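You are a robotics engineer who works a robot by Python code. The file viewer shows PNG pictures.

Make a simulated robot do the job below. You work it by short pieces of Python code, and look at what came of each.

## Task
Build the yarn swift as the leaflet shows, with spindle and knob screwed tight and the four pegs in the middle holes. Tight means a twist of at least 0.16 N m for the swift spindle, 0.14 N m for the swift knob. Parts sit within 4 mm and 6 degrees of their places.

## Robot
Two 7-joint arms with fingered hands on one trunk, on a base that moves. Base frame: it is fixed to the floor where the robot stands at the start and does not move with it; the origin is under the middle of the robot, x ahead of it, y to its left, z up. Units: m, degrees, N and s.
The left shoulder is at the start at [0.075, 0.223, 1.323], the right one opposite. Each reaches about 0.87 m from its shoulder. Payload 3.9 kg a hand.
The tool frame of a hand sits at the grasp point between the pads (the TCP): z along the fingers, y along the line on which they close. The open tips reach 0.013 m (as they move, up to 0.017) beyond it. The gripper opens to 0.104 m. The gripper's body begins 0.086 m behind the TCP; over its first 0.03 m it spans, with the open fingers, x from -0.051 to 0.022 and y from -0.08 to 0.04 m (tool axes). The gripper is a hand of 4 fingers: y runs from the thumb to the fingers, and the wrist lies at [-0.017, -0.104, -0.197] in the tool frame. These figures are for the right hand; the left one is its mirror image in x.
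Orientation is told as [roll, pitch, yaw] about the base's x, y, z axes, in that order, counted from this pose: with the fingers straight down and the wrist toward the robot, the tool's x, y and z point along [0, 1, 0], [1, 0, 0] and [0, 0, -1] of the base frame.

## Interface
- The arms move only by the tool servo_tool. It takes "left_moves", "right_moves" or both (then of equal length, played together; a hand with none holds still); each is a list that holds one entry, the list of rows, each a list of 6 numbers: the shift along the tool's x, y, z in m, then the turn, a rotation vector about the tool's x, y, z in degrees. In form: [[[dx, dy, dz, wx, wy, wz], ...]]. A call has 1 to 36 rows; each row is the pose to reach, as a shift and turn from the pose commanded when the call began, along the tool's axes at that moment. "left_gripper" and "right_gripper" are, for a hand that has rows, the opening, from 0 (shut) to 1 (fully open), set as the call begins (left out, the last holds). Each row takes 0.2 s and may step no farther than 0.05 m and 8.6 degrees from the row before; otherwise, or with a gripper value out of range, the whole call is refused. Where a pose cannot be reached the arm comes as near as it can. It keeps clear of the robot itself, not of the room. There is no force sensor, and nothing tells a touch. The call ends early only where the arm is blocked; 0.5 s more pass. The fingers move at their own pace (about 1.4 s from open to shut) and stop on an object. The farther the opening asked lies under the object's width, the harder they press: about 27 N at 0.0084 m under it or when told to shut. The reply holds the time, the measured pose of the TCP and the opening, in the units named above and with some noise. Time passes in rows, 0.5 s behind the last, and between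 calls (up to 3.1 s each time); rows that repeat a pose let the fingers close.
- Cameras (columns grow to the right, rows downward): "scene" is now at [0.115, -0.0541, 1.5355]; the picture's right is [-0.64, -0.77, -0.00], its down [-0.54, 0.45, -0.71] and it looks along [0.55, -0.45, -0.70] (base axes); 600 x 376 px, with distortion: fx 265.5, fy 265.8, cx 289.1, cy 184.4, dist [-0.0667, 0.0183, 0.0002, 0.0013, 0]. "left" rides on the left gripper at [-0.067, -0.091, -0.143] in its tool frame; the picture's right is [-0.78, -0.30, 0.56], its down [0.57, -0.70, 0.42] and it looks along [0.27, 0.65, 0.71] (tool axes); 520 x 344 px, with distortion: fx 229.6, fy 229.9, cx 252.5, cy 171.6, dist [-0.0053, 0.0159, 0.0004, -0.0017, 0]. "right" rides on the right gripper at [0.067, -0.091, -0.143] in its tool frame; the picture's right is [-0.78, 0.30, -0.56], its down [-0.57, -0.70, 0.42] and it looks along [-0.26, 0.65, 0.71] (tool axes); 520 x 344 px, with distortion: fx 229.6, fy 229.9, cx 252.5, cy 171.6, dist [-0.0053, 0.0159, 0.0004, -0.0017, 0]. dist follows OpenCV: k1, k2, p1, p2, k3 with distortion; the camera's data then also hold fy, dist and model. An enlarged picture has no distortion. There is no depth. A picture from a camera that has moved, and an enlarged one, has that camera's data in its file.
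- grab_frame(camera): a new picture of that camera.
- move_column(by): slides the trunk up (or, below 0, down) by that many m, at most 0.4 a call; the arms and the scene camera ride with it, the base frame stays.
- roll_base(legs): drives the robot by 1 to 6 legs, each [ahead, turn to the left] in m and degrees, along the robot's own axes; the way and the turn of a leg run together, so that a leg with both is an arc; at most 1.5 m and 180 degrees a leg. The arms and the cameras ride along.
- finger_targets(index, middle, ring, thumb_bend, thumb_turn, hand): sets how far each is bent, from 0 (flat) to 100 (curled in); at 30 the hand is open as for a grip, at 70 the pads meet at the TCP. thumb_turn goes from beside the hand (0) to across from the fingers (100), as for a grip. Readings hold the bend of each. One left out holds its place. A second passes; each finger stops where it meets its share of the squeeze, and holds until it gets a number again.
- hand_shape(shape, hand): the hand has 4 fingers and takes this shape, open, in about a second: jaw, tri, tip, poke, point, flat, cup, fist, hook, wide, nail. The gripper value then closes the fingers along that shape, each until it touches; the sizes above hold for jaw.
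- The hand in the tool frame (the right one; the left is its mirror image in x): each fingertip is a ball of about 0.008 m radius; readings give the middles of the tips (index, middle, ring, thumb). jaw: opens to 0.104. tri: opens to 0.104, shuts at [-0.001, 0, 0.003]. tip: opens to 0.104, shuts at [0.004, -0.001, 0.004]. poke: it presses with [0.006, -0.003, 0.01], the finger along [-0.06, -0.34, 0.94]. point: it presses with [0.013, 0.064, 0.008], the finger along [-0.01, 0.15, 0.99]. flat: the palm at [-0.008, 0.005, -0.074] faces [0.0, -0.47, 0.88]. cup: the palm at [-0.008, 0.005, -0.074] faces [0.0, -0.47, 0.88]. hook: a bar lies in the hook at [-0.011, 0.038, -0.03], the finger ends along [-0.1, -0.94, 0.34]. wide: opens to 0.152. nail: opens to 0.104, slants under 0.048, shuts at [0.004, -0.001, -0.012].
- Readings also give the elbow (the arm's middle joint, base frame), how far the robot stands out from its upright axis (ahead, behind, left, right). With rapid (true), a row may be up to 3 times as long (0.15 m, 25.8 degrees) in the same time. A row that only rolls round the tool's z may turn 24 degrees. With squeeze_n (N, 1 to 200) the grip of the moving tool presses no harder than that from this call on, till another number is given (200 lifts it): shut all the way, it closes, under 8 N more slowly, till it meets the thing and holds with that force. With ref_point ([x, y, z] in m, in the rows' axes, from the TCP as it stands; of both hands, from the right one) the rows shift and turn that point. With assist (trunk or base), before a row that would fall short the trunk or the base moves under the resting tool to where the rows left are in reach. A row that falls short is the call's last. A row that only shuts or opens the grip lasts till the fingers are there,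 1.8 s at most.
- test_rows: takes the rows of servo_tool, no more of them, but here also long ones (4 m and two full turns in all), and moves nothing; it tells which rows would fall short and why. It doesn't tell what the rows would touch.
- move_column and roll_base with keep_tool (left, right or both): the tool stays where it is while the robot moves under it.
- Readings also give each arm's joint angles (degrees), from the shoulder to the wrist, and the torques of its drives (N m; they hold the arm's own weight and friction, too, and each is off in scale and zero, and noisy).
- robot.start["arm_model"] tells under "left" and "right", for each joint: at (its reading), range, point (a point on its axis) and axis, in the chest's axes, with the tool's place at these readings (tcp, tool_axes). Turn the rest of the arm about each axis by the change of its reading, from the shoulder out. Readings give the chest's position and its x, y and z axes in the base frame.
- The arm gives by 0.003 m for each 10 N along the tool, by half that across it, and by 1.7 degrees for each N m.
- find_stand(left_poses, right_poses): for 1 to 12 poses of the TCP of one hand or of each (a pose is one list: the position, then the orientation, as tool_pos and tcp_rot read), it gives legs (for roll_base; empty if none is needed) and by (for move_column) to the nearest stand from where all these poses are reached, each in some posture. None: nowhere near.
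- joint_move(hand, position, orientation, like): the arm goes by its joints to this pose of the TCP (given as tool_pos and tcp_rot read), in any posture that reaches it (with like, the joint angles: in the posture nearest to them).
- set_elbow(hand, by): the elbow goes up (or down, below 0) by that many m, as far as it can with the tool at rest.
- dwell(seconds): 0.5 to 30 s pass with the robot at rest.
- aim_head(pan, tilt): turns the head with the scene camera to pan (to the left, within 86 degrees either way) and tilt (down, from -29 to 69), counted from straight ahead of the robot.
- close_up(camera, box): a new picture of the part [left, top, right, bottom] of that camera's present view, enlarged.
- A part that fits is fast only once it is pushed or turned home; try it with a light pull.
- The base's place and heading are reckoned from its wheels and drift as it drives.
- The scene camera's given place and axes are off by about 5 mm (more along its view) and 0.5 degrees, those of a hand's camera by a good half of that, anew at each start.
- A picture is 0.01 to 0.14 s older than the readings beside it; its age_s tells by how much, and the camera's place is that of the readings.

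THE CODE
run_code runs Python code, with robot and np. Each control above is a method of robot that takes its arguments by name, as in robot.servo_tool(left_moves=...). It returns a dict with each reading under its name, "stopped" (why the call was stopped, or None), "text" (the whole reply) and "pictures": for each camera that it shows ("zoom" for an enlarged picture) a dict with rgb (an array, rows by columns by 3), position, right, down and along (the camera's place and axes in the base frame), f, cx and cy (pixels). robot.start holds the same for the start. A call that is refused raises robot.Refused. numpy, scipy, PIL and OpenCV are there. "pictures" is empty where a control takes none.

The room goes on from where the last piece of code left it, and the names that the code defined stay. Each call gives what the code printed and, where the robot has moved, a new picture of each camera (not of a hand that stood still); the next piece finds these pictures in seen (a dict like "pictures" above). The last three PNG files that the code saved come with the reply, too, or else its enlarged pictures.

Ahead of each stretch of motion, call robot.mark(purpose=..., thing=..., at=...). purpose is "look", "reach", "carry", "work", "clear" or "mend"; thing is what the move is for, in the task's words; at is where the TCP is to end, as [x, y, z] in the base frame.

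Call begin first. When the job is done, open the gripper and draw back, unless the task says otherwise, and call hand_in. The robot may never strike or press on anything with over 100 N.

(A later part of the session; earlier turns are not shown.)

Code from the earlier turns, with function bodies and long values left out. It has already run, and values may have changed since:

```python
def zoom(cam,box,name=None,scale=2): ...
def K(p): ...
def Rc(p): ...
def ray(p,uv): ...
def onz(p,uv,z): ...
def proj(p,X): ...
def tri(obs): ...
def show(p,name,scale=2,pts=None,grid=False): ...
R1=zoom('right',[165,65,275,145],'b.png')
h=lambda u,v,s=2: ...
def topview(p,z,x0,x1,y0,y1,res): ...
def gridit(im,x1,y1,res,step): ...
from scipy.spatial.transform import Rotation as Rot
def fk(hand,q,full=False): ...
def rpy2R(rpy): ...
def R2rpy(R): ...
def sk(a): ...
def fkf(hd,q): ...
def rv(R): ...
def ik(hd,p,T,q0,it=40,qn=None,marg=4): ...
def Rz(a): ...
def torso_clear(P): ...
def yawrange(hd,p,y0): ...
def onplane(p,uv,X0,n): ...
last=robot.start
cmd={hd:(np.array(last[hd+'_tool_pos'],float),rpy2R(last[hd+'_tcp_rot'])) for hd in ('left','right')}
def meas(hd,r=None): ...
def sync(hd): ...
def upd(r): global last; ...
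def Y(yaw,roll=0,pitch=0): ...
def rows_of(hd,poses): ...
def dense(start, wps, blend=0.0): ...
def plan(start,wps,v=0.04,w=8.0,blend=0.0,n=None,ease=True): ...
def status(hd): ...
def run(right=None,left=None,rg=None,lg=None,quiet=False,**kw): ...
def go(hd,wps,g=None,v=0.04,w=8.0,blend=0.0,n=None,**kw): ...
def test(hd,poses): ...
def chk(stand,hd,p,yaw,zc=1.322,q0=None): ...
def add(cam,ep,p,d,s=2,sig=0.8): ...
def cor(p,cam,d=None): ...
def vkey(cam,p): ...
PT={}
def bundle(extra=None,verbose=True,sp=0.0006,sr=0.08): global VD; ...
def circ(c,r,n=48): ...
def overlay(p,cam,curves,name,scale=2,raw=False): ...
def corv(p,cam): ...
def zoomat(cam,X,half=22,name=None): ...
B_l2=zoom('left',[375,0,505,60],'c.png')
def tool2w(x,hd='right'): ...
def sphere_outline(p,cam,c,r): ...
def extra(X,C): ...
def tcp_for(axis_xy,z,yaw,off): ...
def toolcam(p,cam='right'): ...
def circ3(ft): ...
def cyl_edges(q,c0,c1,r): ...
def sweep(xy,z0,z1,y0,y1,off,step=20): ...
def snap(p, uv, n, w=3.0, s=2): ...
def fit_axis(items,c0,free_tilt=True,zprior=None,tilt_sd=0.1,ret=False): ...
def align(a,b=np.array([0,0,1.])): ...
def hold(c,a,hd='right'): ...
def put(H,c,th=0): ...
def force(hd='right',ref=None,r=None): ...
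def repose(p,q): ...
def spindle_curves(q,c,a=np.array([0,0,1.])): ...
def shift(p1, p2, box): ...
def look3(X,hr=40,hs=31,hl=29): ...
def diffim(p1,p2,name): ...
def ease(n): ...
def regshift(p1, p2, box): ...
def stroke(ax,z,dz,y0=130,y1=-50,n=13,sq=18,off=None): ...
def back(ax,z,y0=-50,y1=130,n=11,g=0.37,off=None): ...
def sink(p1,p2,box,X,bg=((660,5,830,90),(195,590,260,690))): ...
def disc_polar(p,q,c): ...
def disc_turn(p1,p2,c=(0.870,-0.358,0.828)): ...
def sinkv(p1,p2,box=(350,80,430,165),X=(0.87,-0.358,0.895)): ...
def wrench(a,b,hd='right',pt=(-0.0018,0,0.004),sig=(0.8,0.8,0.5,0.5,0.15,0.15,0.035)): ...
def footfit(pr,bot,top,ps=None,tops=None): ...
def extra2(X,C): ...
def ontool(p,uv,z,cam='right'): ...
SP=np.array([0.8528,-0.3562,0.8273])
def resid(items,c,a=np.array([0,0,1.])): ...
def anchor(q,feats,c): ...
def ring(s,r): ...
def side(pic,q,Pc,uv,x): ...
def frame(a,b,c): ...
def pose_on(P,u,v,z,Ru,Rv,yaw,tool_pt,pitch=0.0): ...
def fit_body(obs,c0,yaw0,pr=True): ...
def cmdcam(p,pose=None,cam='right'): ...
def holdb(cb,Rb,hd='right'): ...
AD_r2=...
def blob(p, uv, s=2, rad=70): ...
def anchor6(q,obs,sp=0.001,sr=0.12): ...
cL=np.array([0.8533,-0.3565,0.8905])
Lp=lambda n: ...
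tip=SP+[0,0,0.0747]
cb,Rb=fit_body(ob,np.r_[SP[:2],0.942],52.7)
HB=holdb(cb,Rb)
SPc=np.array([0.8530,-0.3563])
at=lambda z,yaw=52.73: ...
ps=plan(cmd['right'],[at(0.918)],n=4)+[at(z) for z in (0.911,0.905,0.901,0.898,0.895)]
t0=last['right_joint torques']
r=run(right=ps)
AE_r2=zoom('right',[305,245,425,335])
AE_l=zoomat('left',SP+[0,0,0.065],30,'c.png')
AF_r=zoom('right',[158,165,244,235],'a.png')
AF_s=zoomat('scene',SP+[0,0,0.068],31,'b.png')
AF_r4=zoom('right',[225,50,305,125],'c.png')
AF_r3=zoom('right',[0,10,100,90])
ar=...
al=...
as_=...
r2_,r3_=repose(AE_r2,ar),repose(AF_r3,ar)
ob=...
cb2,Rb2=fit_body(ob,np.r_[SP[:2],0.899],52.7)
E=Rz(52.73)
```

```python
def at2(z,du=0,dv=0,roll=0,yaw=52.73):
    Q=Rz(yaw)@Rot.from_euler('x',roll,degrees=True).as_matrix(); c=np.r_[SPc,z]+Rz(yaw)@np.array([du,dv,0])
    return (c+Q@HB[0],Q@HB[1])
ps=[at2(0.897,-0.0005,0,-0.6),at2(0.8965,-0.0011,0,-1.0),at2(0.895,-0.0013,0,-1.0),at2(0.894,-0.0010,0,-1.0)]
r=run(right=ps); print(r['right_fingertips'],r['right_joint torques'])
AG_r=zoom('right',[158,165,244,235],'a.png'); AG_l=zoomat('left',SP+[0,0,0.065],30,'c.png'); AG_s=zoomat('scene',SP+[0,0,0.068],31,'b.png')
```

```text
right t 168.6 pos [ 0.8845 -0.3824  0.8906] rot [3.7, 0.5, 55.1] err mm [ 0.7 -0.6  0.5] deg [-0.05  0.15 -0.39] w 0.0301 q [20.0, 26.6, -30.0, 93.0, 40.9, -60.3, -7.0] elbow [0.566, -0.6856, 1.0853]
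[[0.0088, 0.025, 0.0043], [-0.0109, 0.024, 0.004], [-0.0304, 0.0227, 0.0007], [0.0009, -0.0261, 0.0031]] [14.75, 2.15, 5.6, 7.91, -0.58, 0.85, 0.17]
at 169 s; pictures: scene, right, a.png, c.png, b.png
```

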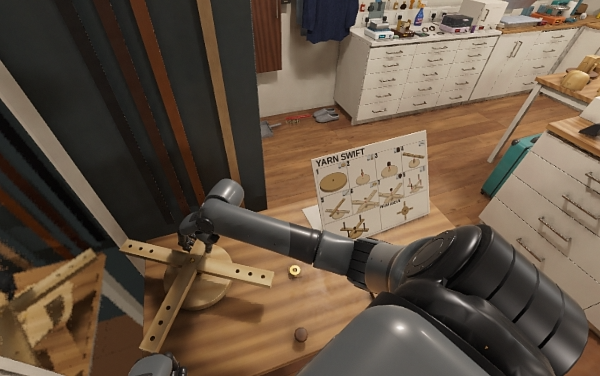

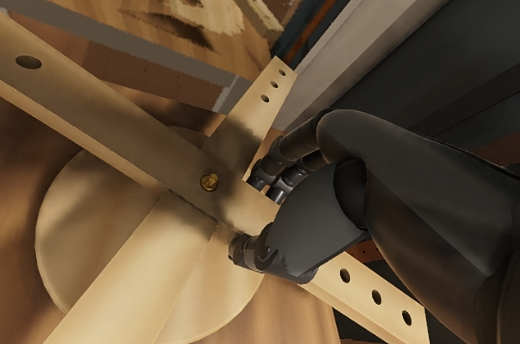

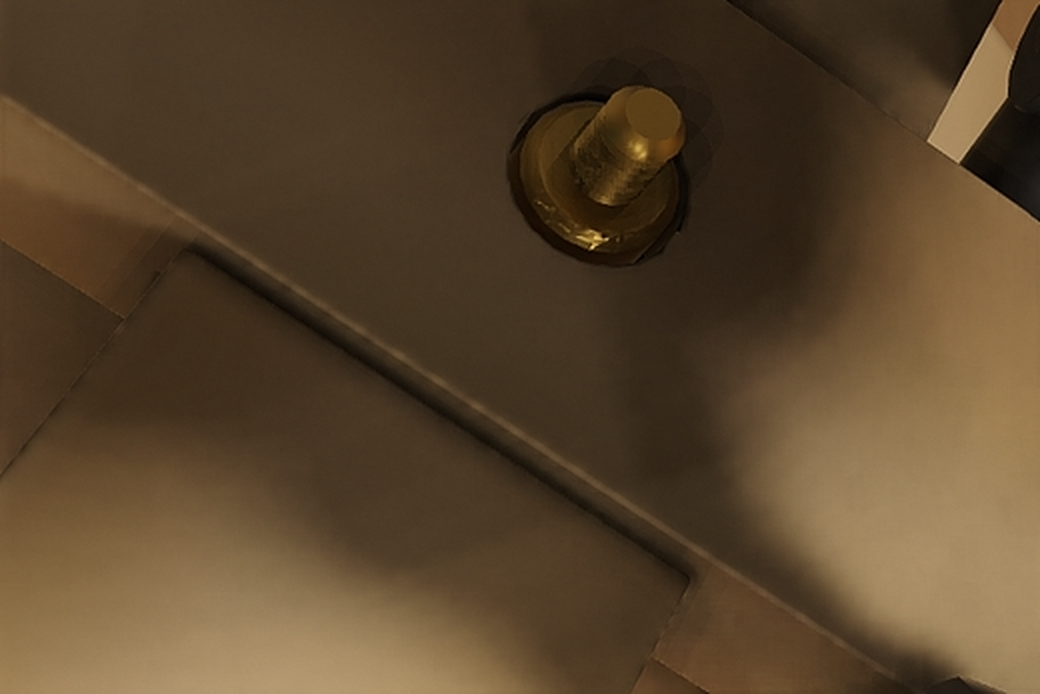

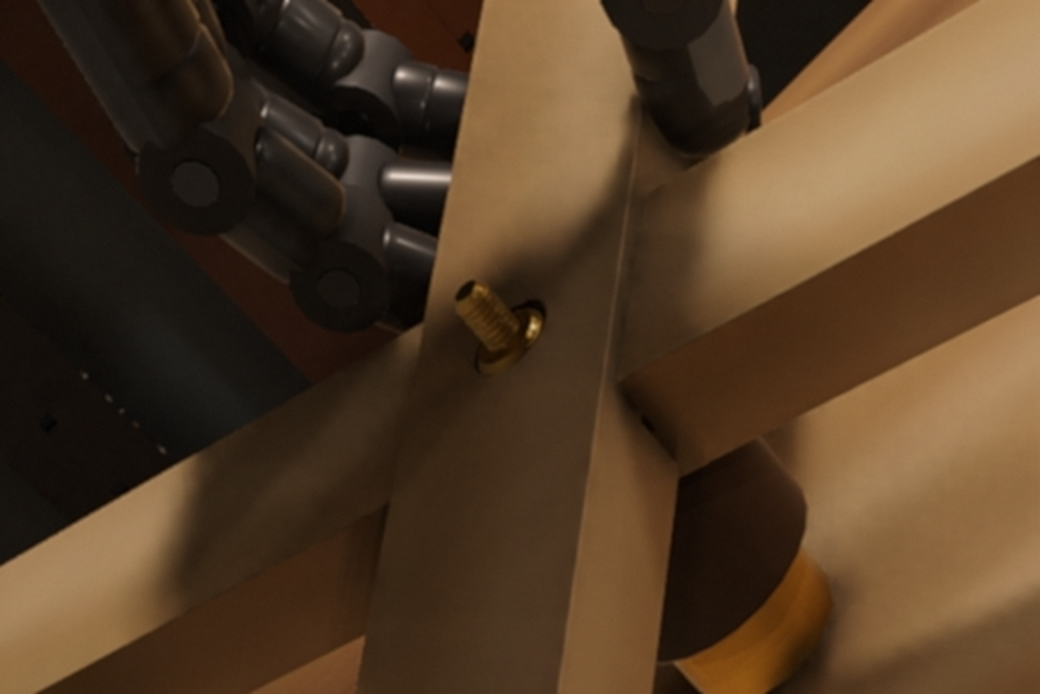

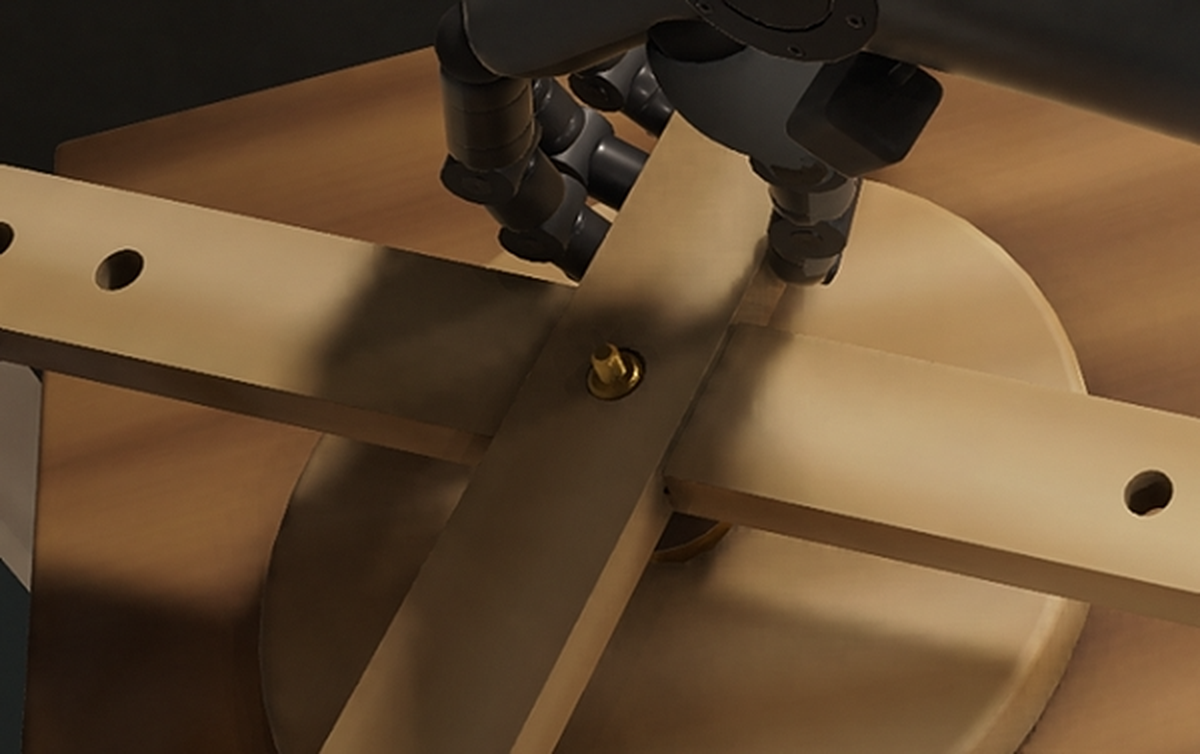

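```python
r=run(right=[at2(0.892,-0.0008,0,-0.8),at2(0.8897,-0.0008,0,-0.6)]); print(r['right_joint torques'])
robot.mark(purpose='clear',thing='upper swift arm',at=[0.884,-0.382,0.95])
r=run(right=[cmd['right']],rg=0.56)
AH_r=zoom('right',[158,165,244,235],'a.png'); AH_l=zoomat('left',SP+[0,0,0.065],29,'c.png'); AH_w=zoomat('scene',PT['washer'],31,'b.png')
```

```text
right t 169.3 pos [ 0.8846 -0.3822  0.8869] rot [3.8, 0.4, 55.2] err mm [ 0.7 -0.6  1.3] deg [-0.16 -0.15 -0.29] w 0.0301 q [20.0, 26.4, -30.1, 92.2, 41.1, -59.7, -7.5] elbow [0.5651, -0.6862, 1.0824]
[13.65, 1.87, 5.19, 7.12, -0.46, 0.72, 0.05]
right t 170.6 pos [ 0.8849 -0.381   0.8865] rot [3.9, 0.5, 55.2] err mm [1.  0.6 0.9] deg [-0.18 -0.01 -0.29] w 0.0582 q [20.0, 26.3, -30.1, 92.4, 41.1, -59.8, -7.4] elbow [0.5651, -0.6862, 1.0824]
at 171 s; pictures: scene, right, a.png, c.png, b.png
```

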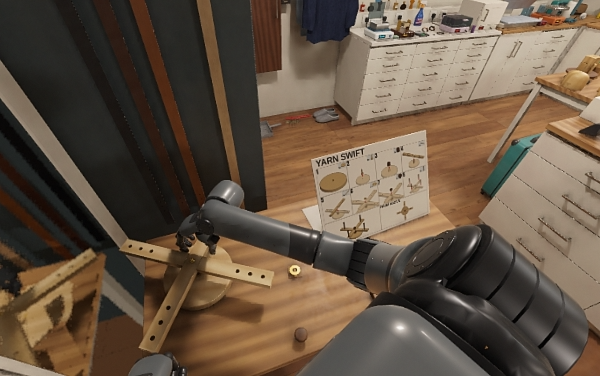

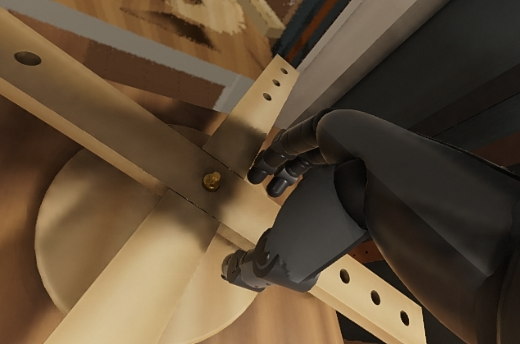

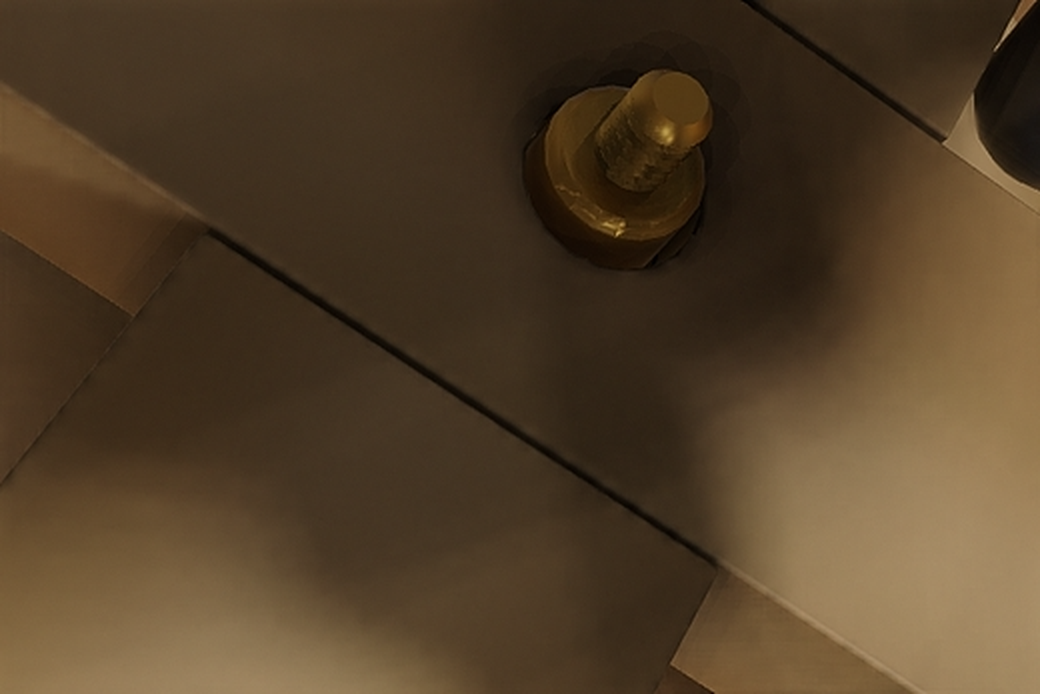

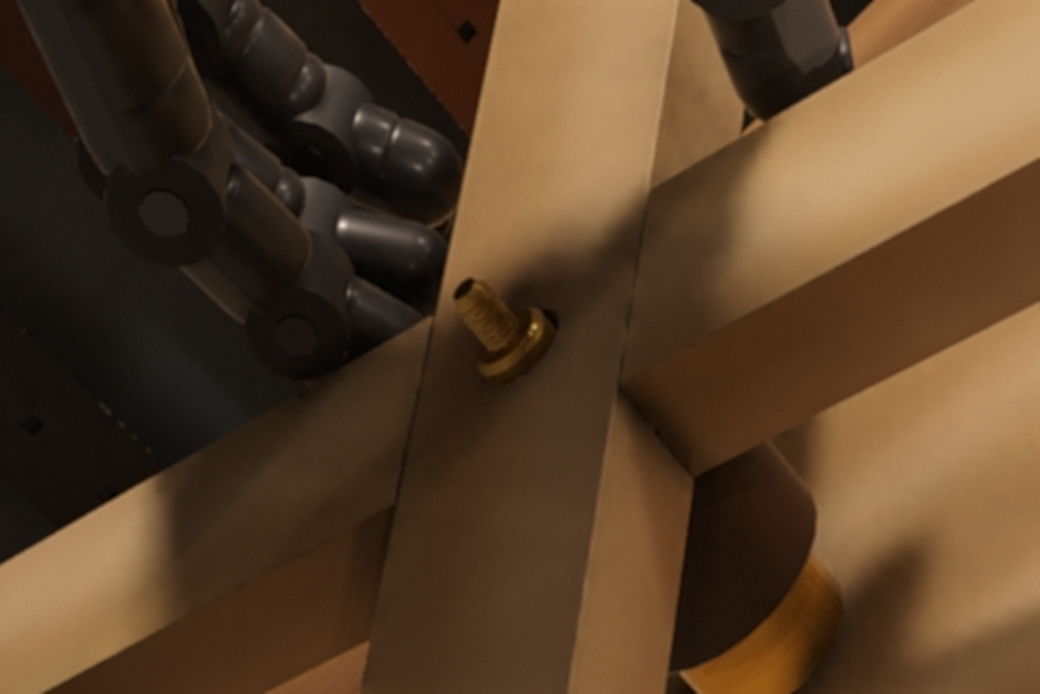

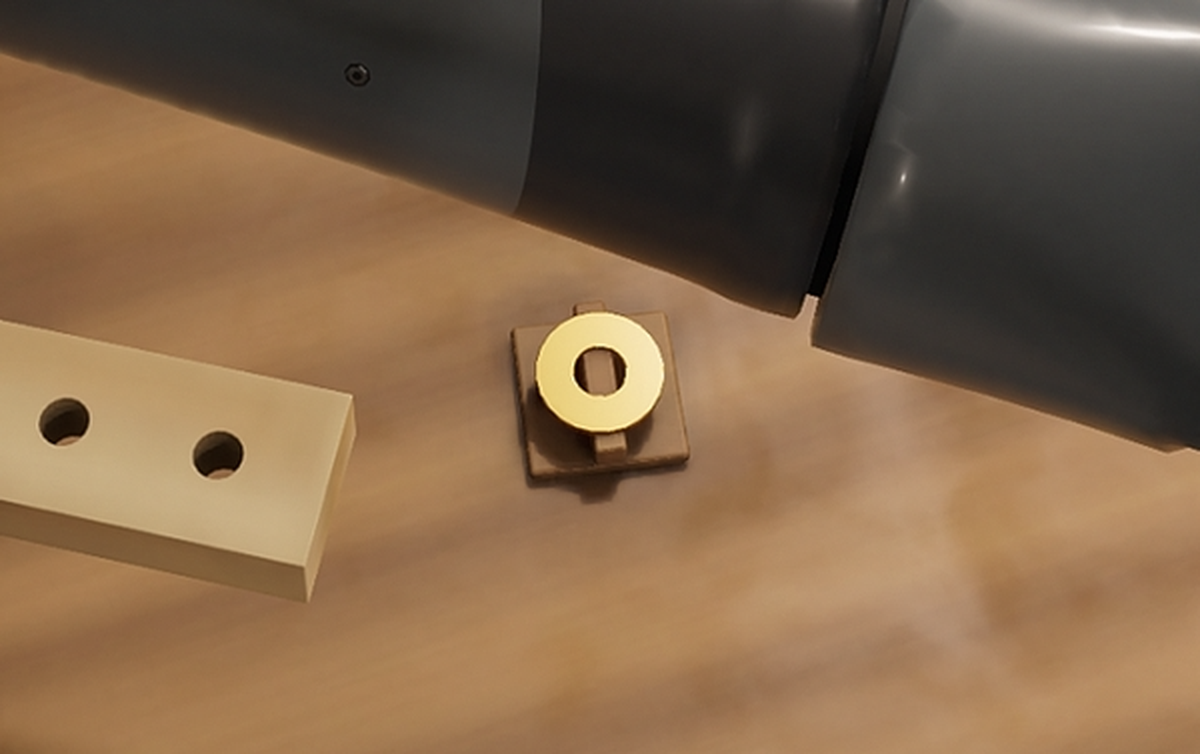

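```python
w=PT['washer'].copy(); q=corv(AH_w,'scene')
print(w,onz(q,h(600,371),w[2]))
print('outer',np.linalg.norm(onz(q,h(536,371),w[2])-onz(q,h(665,371),w[2])),'inner',np.linalg.norm(onz(q,h(574,371),w[2])-onz(q,h(627,371),w[2])))
a=onz(q,h(590,304),w[2]-0.002);b=onz(q,h(610,448),w[2]-0.002); print('rib',a,b,np.degrees(np.arctan2(*(a-b)[1::-1])))
print('plate',[onz(q,h(*uv),0.8053) for uv in [(511,329),(666,312),(689,456),(531,474)]])
# heights from the low left view
ql5=corv(B_l2,'left')
def curves_w(zt,th,zp):
    ang=np.radians(-18.5); e=np.array([np.cos(ang),np.sin(ang),0]);n=np.array([-e[1],e[0],0]); c=np.r_[w[:2],0]
    sq=lambda z:np.array([c+0.02*(i*e+j*n)+[0,0,z] for i,j in((1,1),(1,-1),(-1,-1),(-1,1),(1,1))])
    return [circ(np.r_[w[:2],zt],0.016),circ(np.r_[w[:2],zt-th],0.016),circ(np.r_[w[:2],zt],0.0066),sq(zp),sq(0.8023)]
overlay(B_l2,'left',curves_w(w[2],0.002,0.8053),'a.png'); overlay(R1,'right',[],'b.png')
KN_s=zoomat('scene',(0.578,-0.55,0.82),31,'c.png')
```

```text
[ 0.7463 -0.6168  0.8157] [ 0.7466 -0.617   0.8157]
outer 0.03187887952299404 inner 0.013097524143739625
rib [ 0.7649 -0.6232  0.8137] [ 0.7285 -0.6108  0.8137] -18.813357843012533
plate [array([ 0.7713, -0.6042,  0.8053]), array([ 0.7587, -0.6418,  0.8053]), array([ 0.722 , -0.6294,  0.8053]), array([ 0.7344, -0.5923,  0.8053])]
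at 171 s; pictures: a.png, b.png, c.png
```

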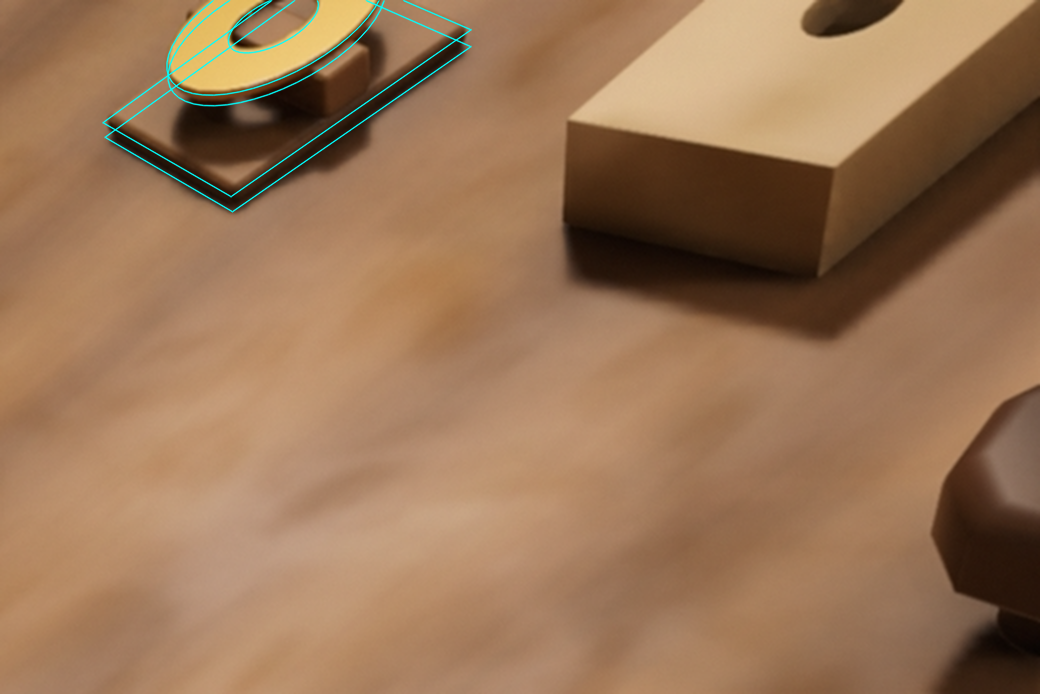

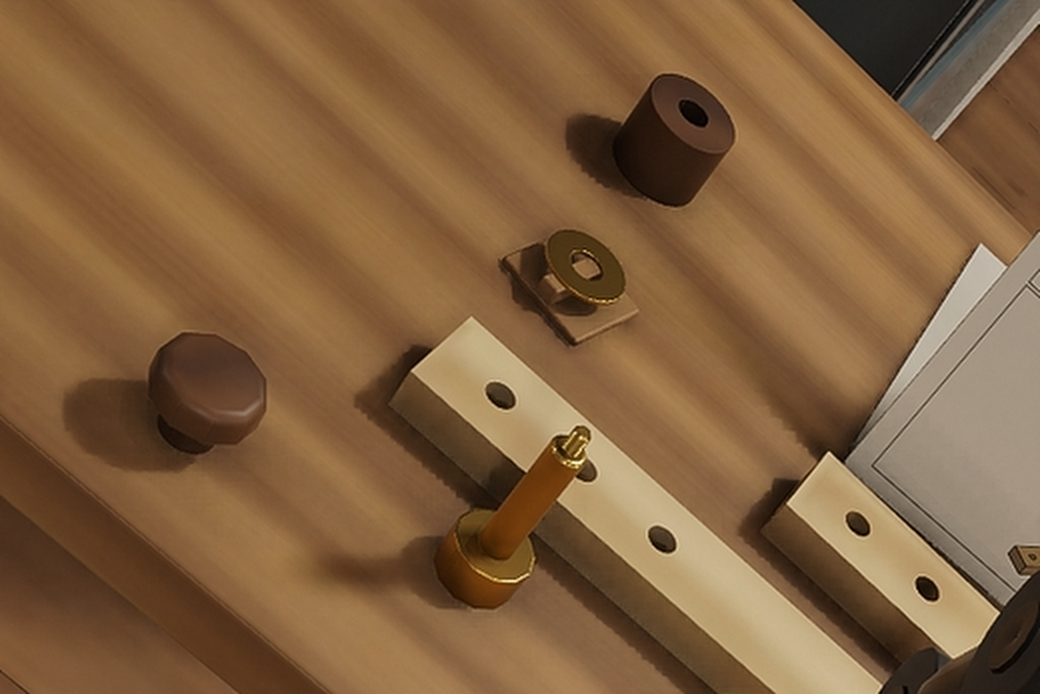

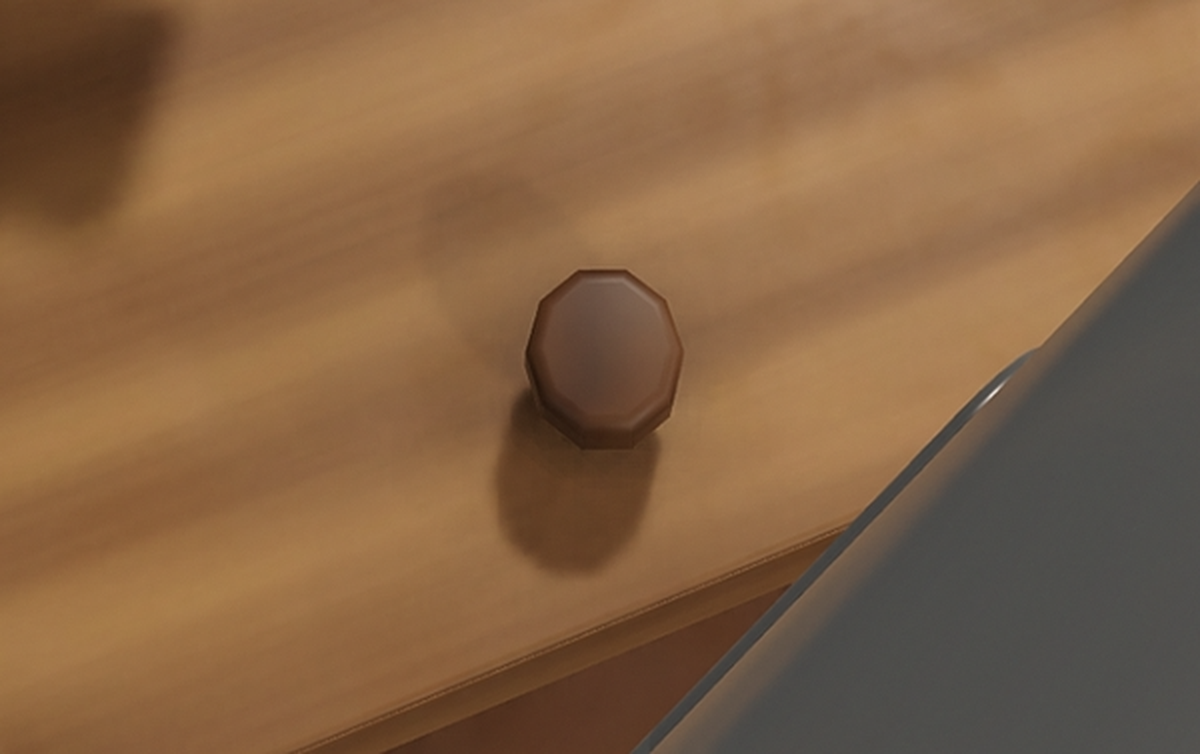

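```python
ST=(0.2893,-0.4183,14.5)
def armpts(p,R,q0=None,hd='right'):
    Rb=Rz(ST[2]); o=np.array([ST[0],ST[1],last['chest position'][2]])
    q,e,P=ik(hd,Rb.T@(p-o),Rb.T@R,np.array(last[hd+'_joint angles']) if q0 is None else q0)
    x,Rr,P,A=fkf(hd,q); c=P[4]+A[4]*((P[5]-P[4])@A[4])
    return q,e,[np.round(Rb@v+o,3) for v in (P[3],c,P[5])]
OFFW=np.array([-0.0012,0.0003])
gW=tcp_for(w,0.8190,71.2,OFFW)
print(armpts(*gW))
p,R=cmd['right']
r=go('right',[(p+[0,0,0.06],Y(56))],v=0.035)
robot.mark(purpose='reach',thing='washer',at=[float(x) for x in gW[0]])
r=upd(robot.hand_shape(shape='tri',hand='right'))
pr=plan(cmd['right'],[(gW[0]+[0.005,0.0,0.13],gW[1]),(gW[0]+[0,0,0.04],gW[1])],blend=0.025,v=0.045)
rr=test('right',pr+[gW])
if 'every row' in rr['text']:
    r=run(right=pr,rg=0.42,squeeze_n=3); print(r['right_fingertips'])
    AI_r=zoomat('right',w,42,'a.png'); AI_s=zoomat('scene',SP+[0,0,0.06],62,'b.png'); AI_l=zoomat('left',SP+[0,0,0.065],29,'c.png')
```

```text
(array([-18.1427,  42.6611,  -8.3987, 110.0014,  66.7035, -57.0601, -52.9298]), np.float64(1.3597399555105182e-16), [array([ 0.402, -0.817,  1.113]), array([ 0.705, -0.672,  1.045]), array([ 0.727, -0.721,  1.016])])
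right t 171.5 pos [ 0.8856 -0.3835  0.9474] rot [0.1, -0.2, 55.6] err mm [ 1.7 -1.9  1.8] deg [ 0.22 -0.03 -0.4 ] w 0.0591 q [20.7, 28.9, -28.9, 101.6, 38.5, -66.2, -3.4] elbow [0.569, -0.6974, 1.0872]
every row is in reach
right fingertips at the last pose, as now bent (base frame): [[0.753, -0.559, 0.816], [0.776, -0.565, 0.815], [0.772, -0.634, 0.87], [0.727, -0.674, 0.818]]
right t 175.2 pos [ 0.7441 -0.6164  0.8589] rot [-0.2, -0.1, 71.3] err mm [-0.9  0.3 -0.1] deg [ 0.03 -0.22  0.1 ] w 0.0435 q [-20.1, 47.4, -6.1, 117.0, 68.7, -58.2, -47.9] elbow [0.4019, -0.8362, 1.1279]
[[0.0087, 0.0302, 0.0042], [-0.011, 0.0291, 0.004], [-0.0307, -0.0072, -0.0545], [-0.0003, -0.0297, 0.0027]]
at 175 s; pictures: scene, right, a.png, b.png, c.png
```

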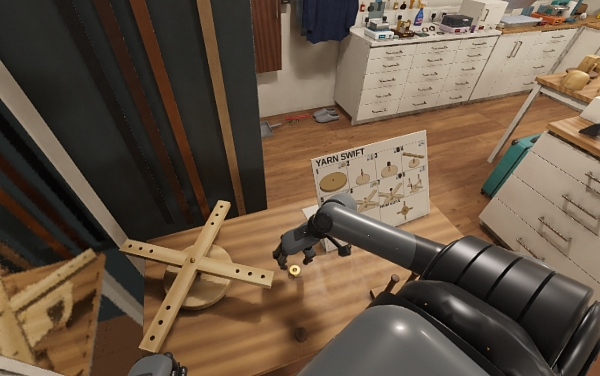

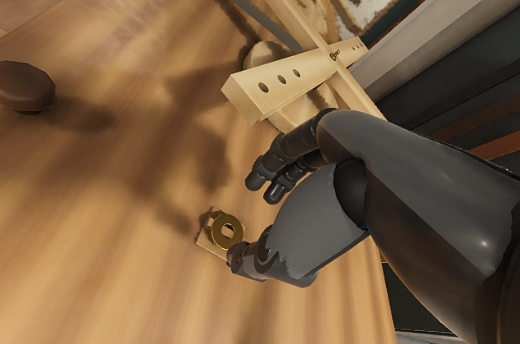

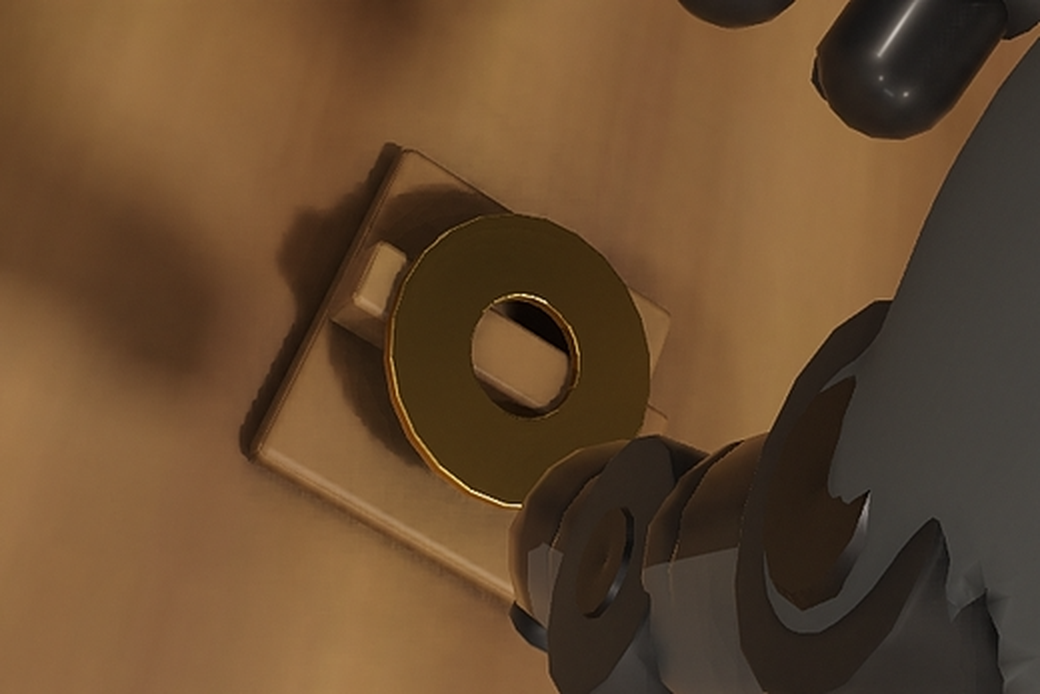

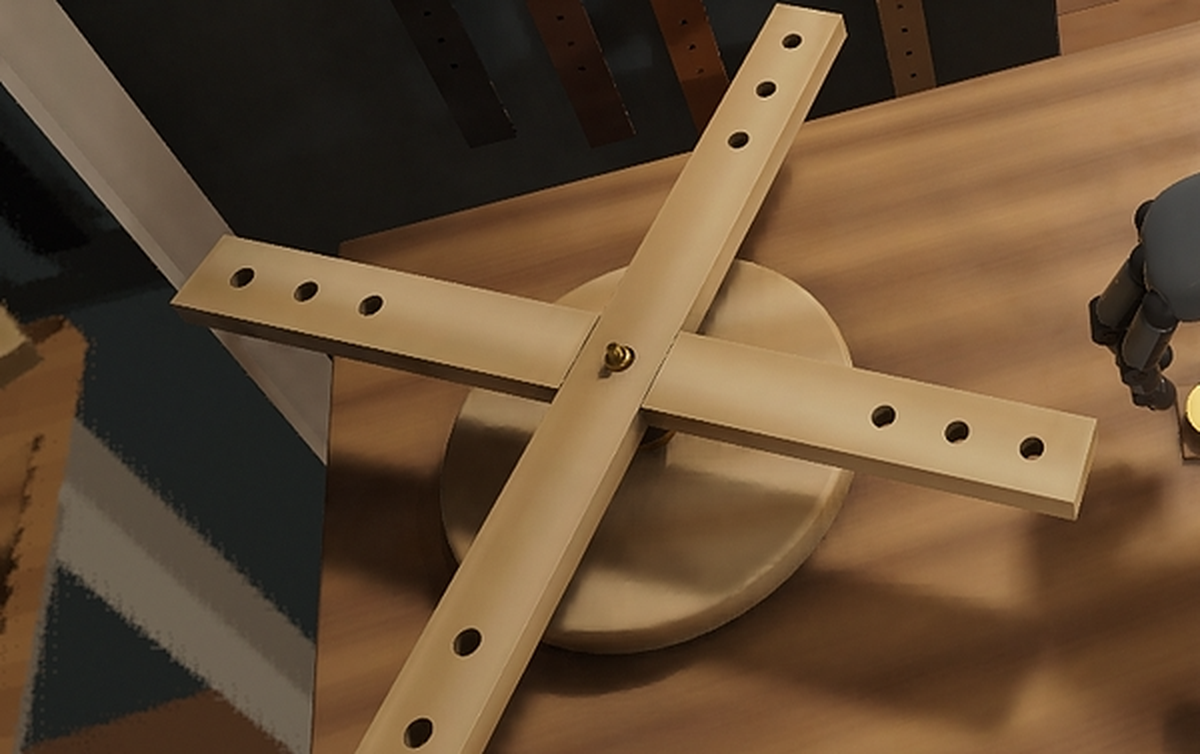

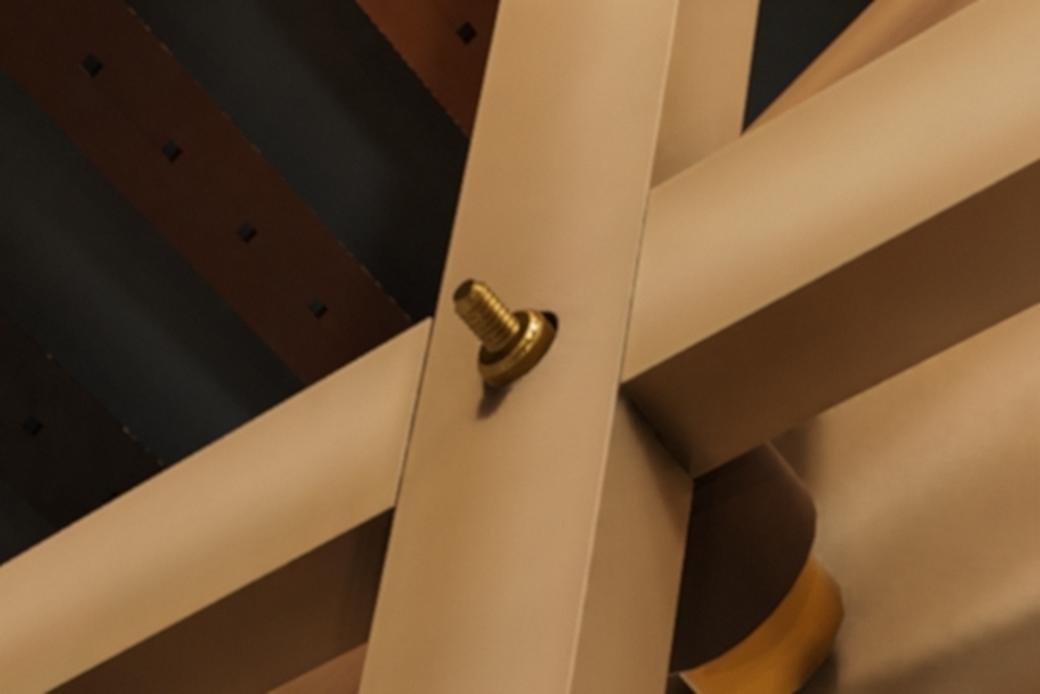

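```python
add('right',1,AI_r,{'washer':(525,355)},sig=0.8); add('scene',1,AH_w,{'washer':(600,371)})
bundle(extra2,verbose=['washer','sp2'],sp=0.0008)
q=cmdcam(AI_r)
it=[(q,h(525,355),'p',0,0)]+[(q,h(*uv),'c',0.01595,0) for uv in [(391,345),(402,285),(440,235),(505,214),(560,225),(610,265),(643,320),(650,385),(437,465),(480,497),(520,506)]]
c,a=fit_axis(it,w,free_tilt=False); print('by size',c,'on plane',onz(q,h(525,355),PT['washer'][2]))
```

```text
scene [-0.8 -0.2 -6.7] [0.18 0.11 0.07] sd [2.  1.9 1.7] [0.12 0.13 0.11]
left [-2.   1.1 -0.8] [-0.38  0.06  0.02] sd [1.7 1.6 1.4] [0.21 0.19 0.14]
right [-1.3  1.   6.7] [-0.24 -0.4   0.16] sd [0.6 0.6 1. ] [0.1 0.1 0.1]
odo [-0.0134  0.003   0.0039] Z [0.8197 0.9258] [0.0012 0.0015] rms px 0.33199625632865915
  worst scene 0 Lnotch_fl [-1.7  0.1]
  worst scene 0 Lflb [ 0.1 -1.3]
  worst right 0 sptip [1.1 0.2]
  worst right 1 sptip [ 1.  -0.2]
  worst scene 0 hfl [-0.4 -0.8]
washer [ 0.7466 -0.617   0.8155] [0.7 0.6 1.3]
sp2 [ 0.8536 -0.3565  0.9022] [2.  1.3 1.3]
axis pt [ 0.7464 -0.617   0.8142] +- [0.48 0.36 0.98] tilt deg [-0.  0.] +- [0. 0.] res [ 0.1 -0.2  0.  -0.5  0.2  0.4 -0.5 -0.1 -0.4  0.8  0.1  0.1  0.5 -0.5 -0.   0. ]
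by size [ 0.7464 -0.617   0.8142] on plane [ 0.7458 -0.6174  0.8155]
at 175 s; pictures: none, as the robot has not moved
```

```python
wc=np.array([0.7461,-0.6172,0.8149])
gW=tcp_for(wc,0.8182,71.2,(-0.0013,0.0006))
r=go('right',[gW],v=0.016)
AJ0=zoomat('right',wc,42)
r=run(right=[gW],rg=0.245,squeeze_n=3); print(r['right_fingertips'],circ3(r['right_fingertips']))
AJ_r=zoomat('right',wc,42,'a.png'); AJ_s=zoomat('scene',wc,31,'b.png'); show(AJ0,'c.png')
```

```text
right t 176.3 pos [ 0.7455 -0.6173  0.8183] rot [-0.2, -0.2, 71.3] err mm [0.8 0.  0.1] deg [ 0.13 -0.25  0.1 ] w 0.0435 q [-18.0, 45.1, -9.7, 110.3, 68.1, -55.1, -52.3] elbow [0.4081, -0.826, 1.1178]
right t 177.6 pos [ 0.7447 -0.6179  0.8191] rot [-0.2, -0.2, 71.3] err mm [ 0.  -0.6  0.9] deg [ 0.13 -0.25  0.1 ] w 0.0266 q [-18.2, 45.1, -9.7, 110.5, 68.0, -55.1, -52.2] elbow [0.4081, -0.826, 1.1178]
[[0.0075, 0.0192, 0.0041], [-0.0111, 0.0202, 0.0045], [-0.0305, -0.0073, -0.056], [-0.0004, -0.0225, 0.0026]] (array([-0.0029, -0.0004]), np.float64(0.022207766441857603))
at 178 s; pictures: scene, right, a.png, b.png, c.png
```

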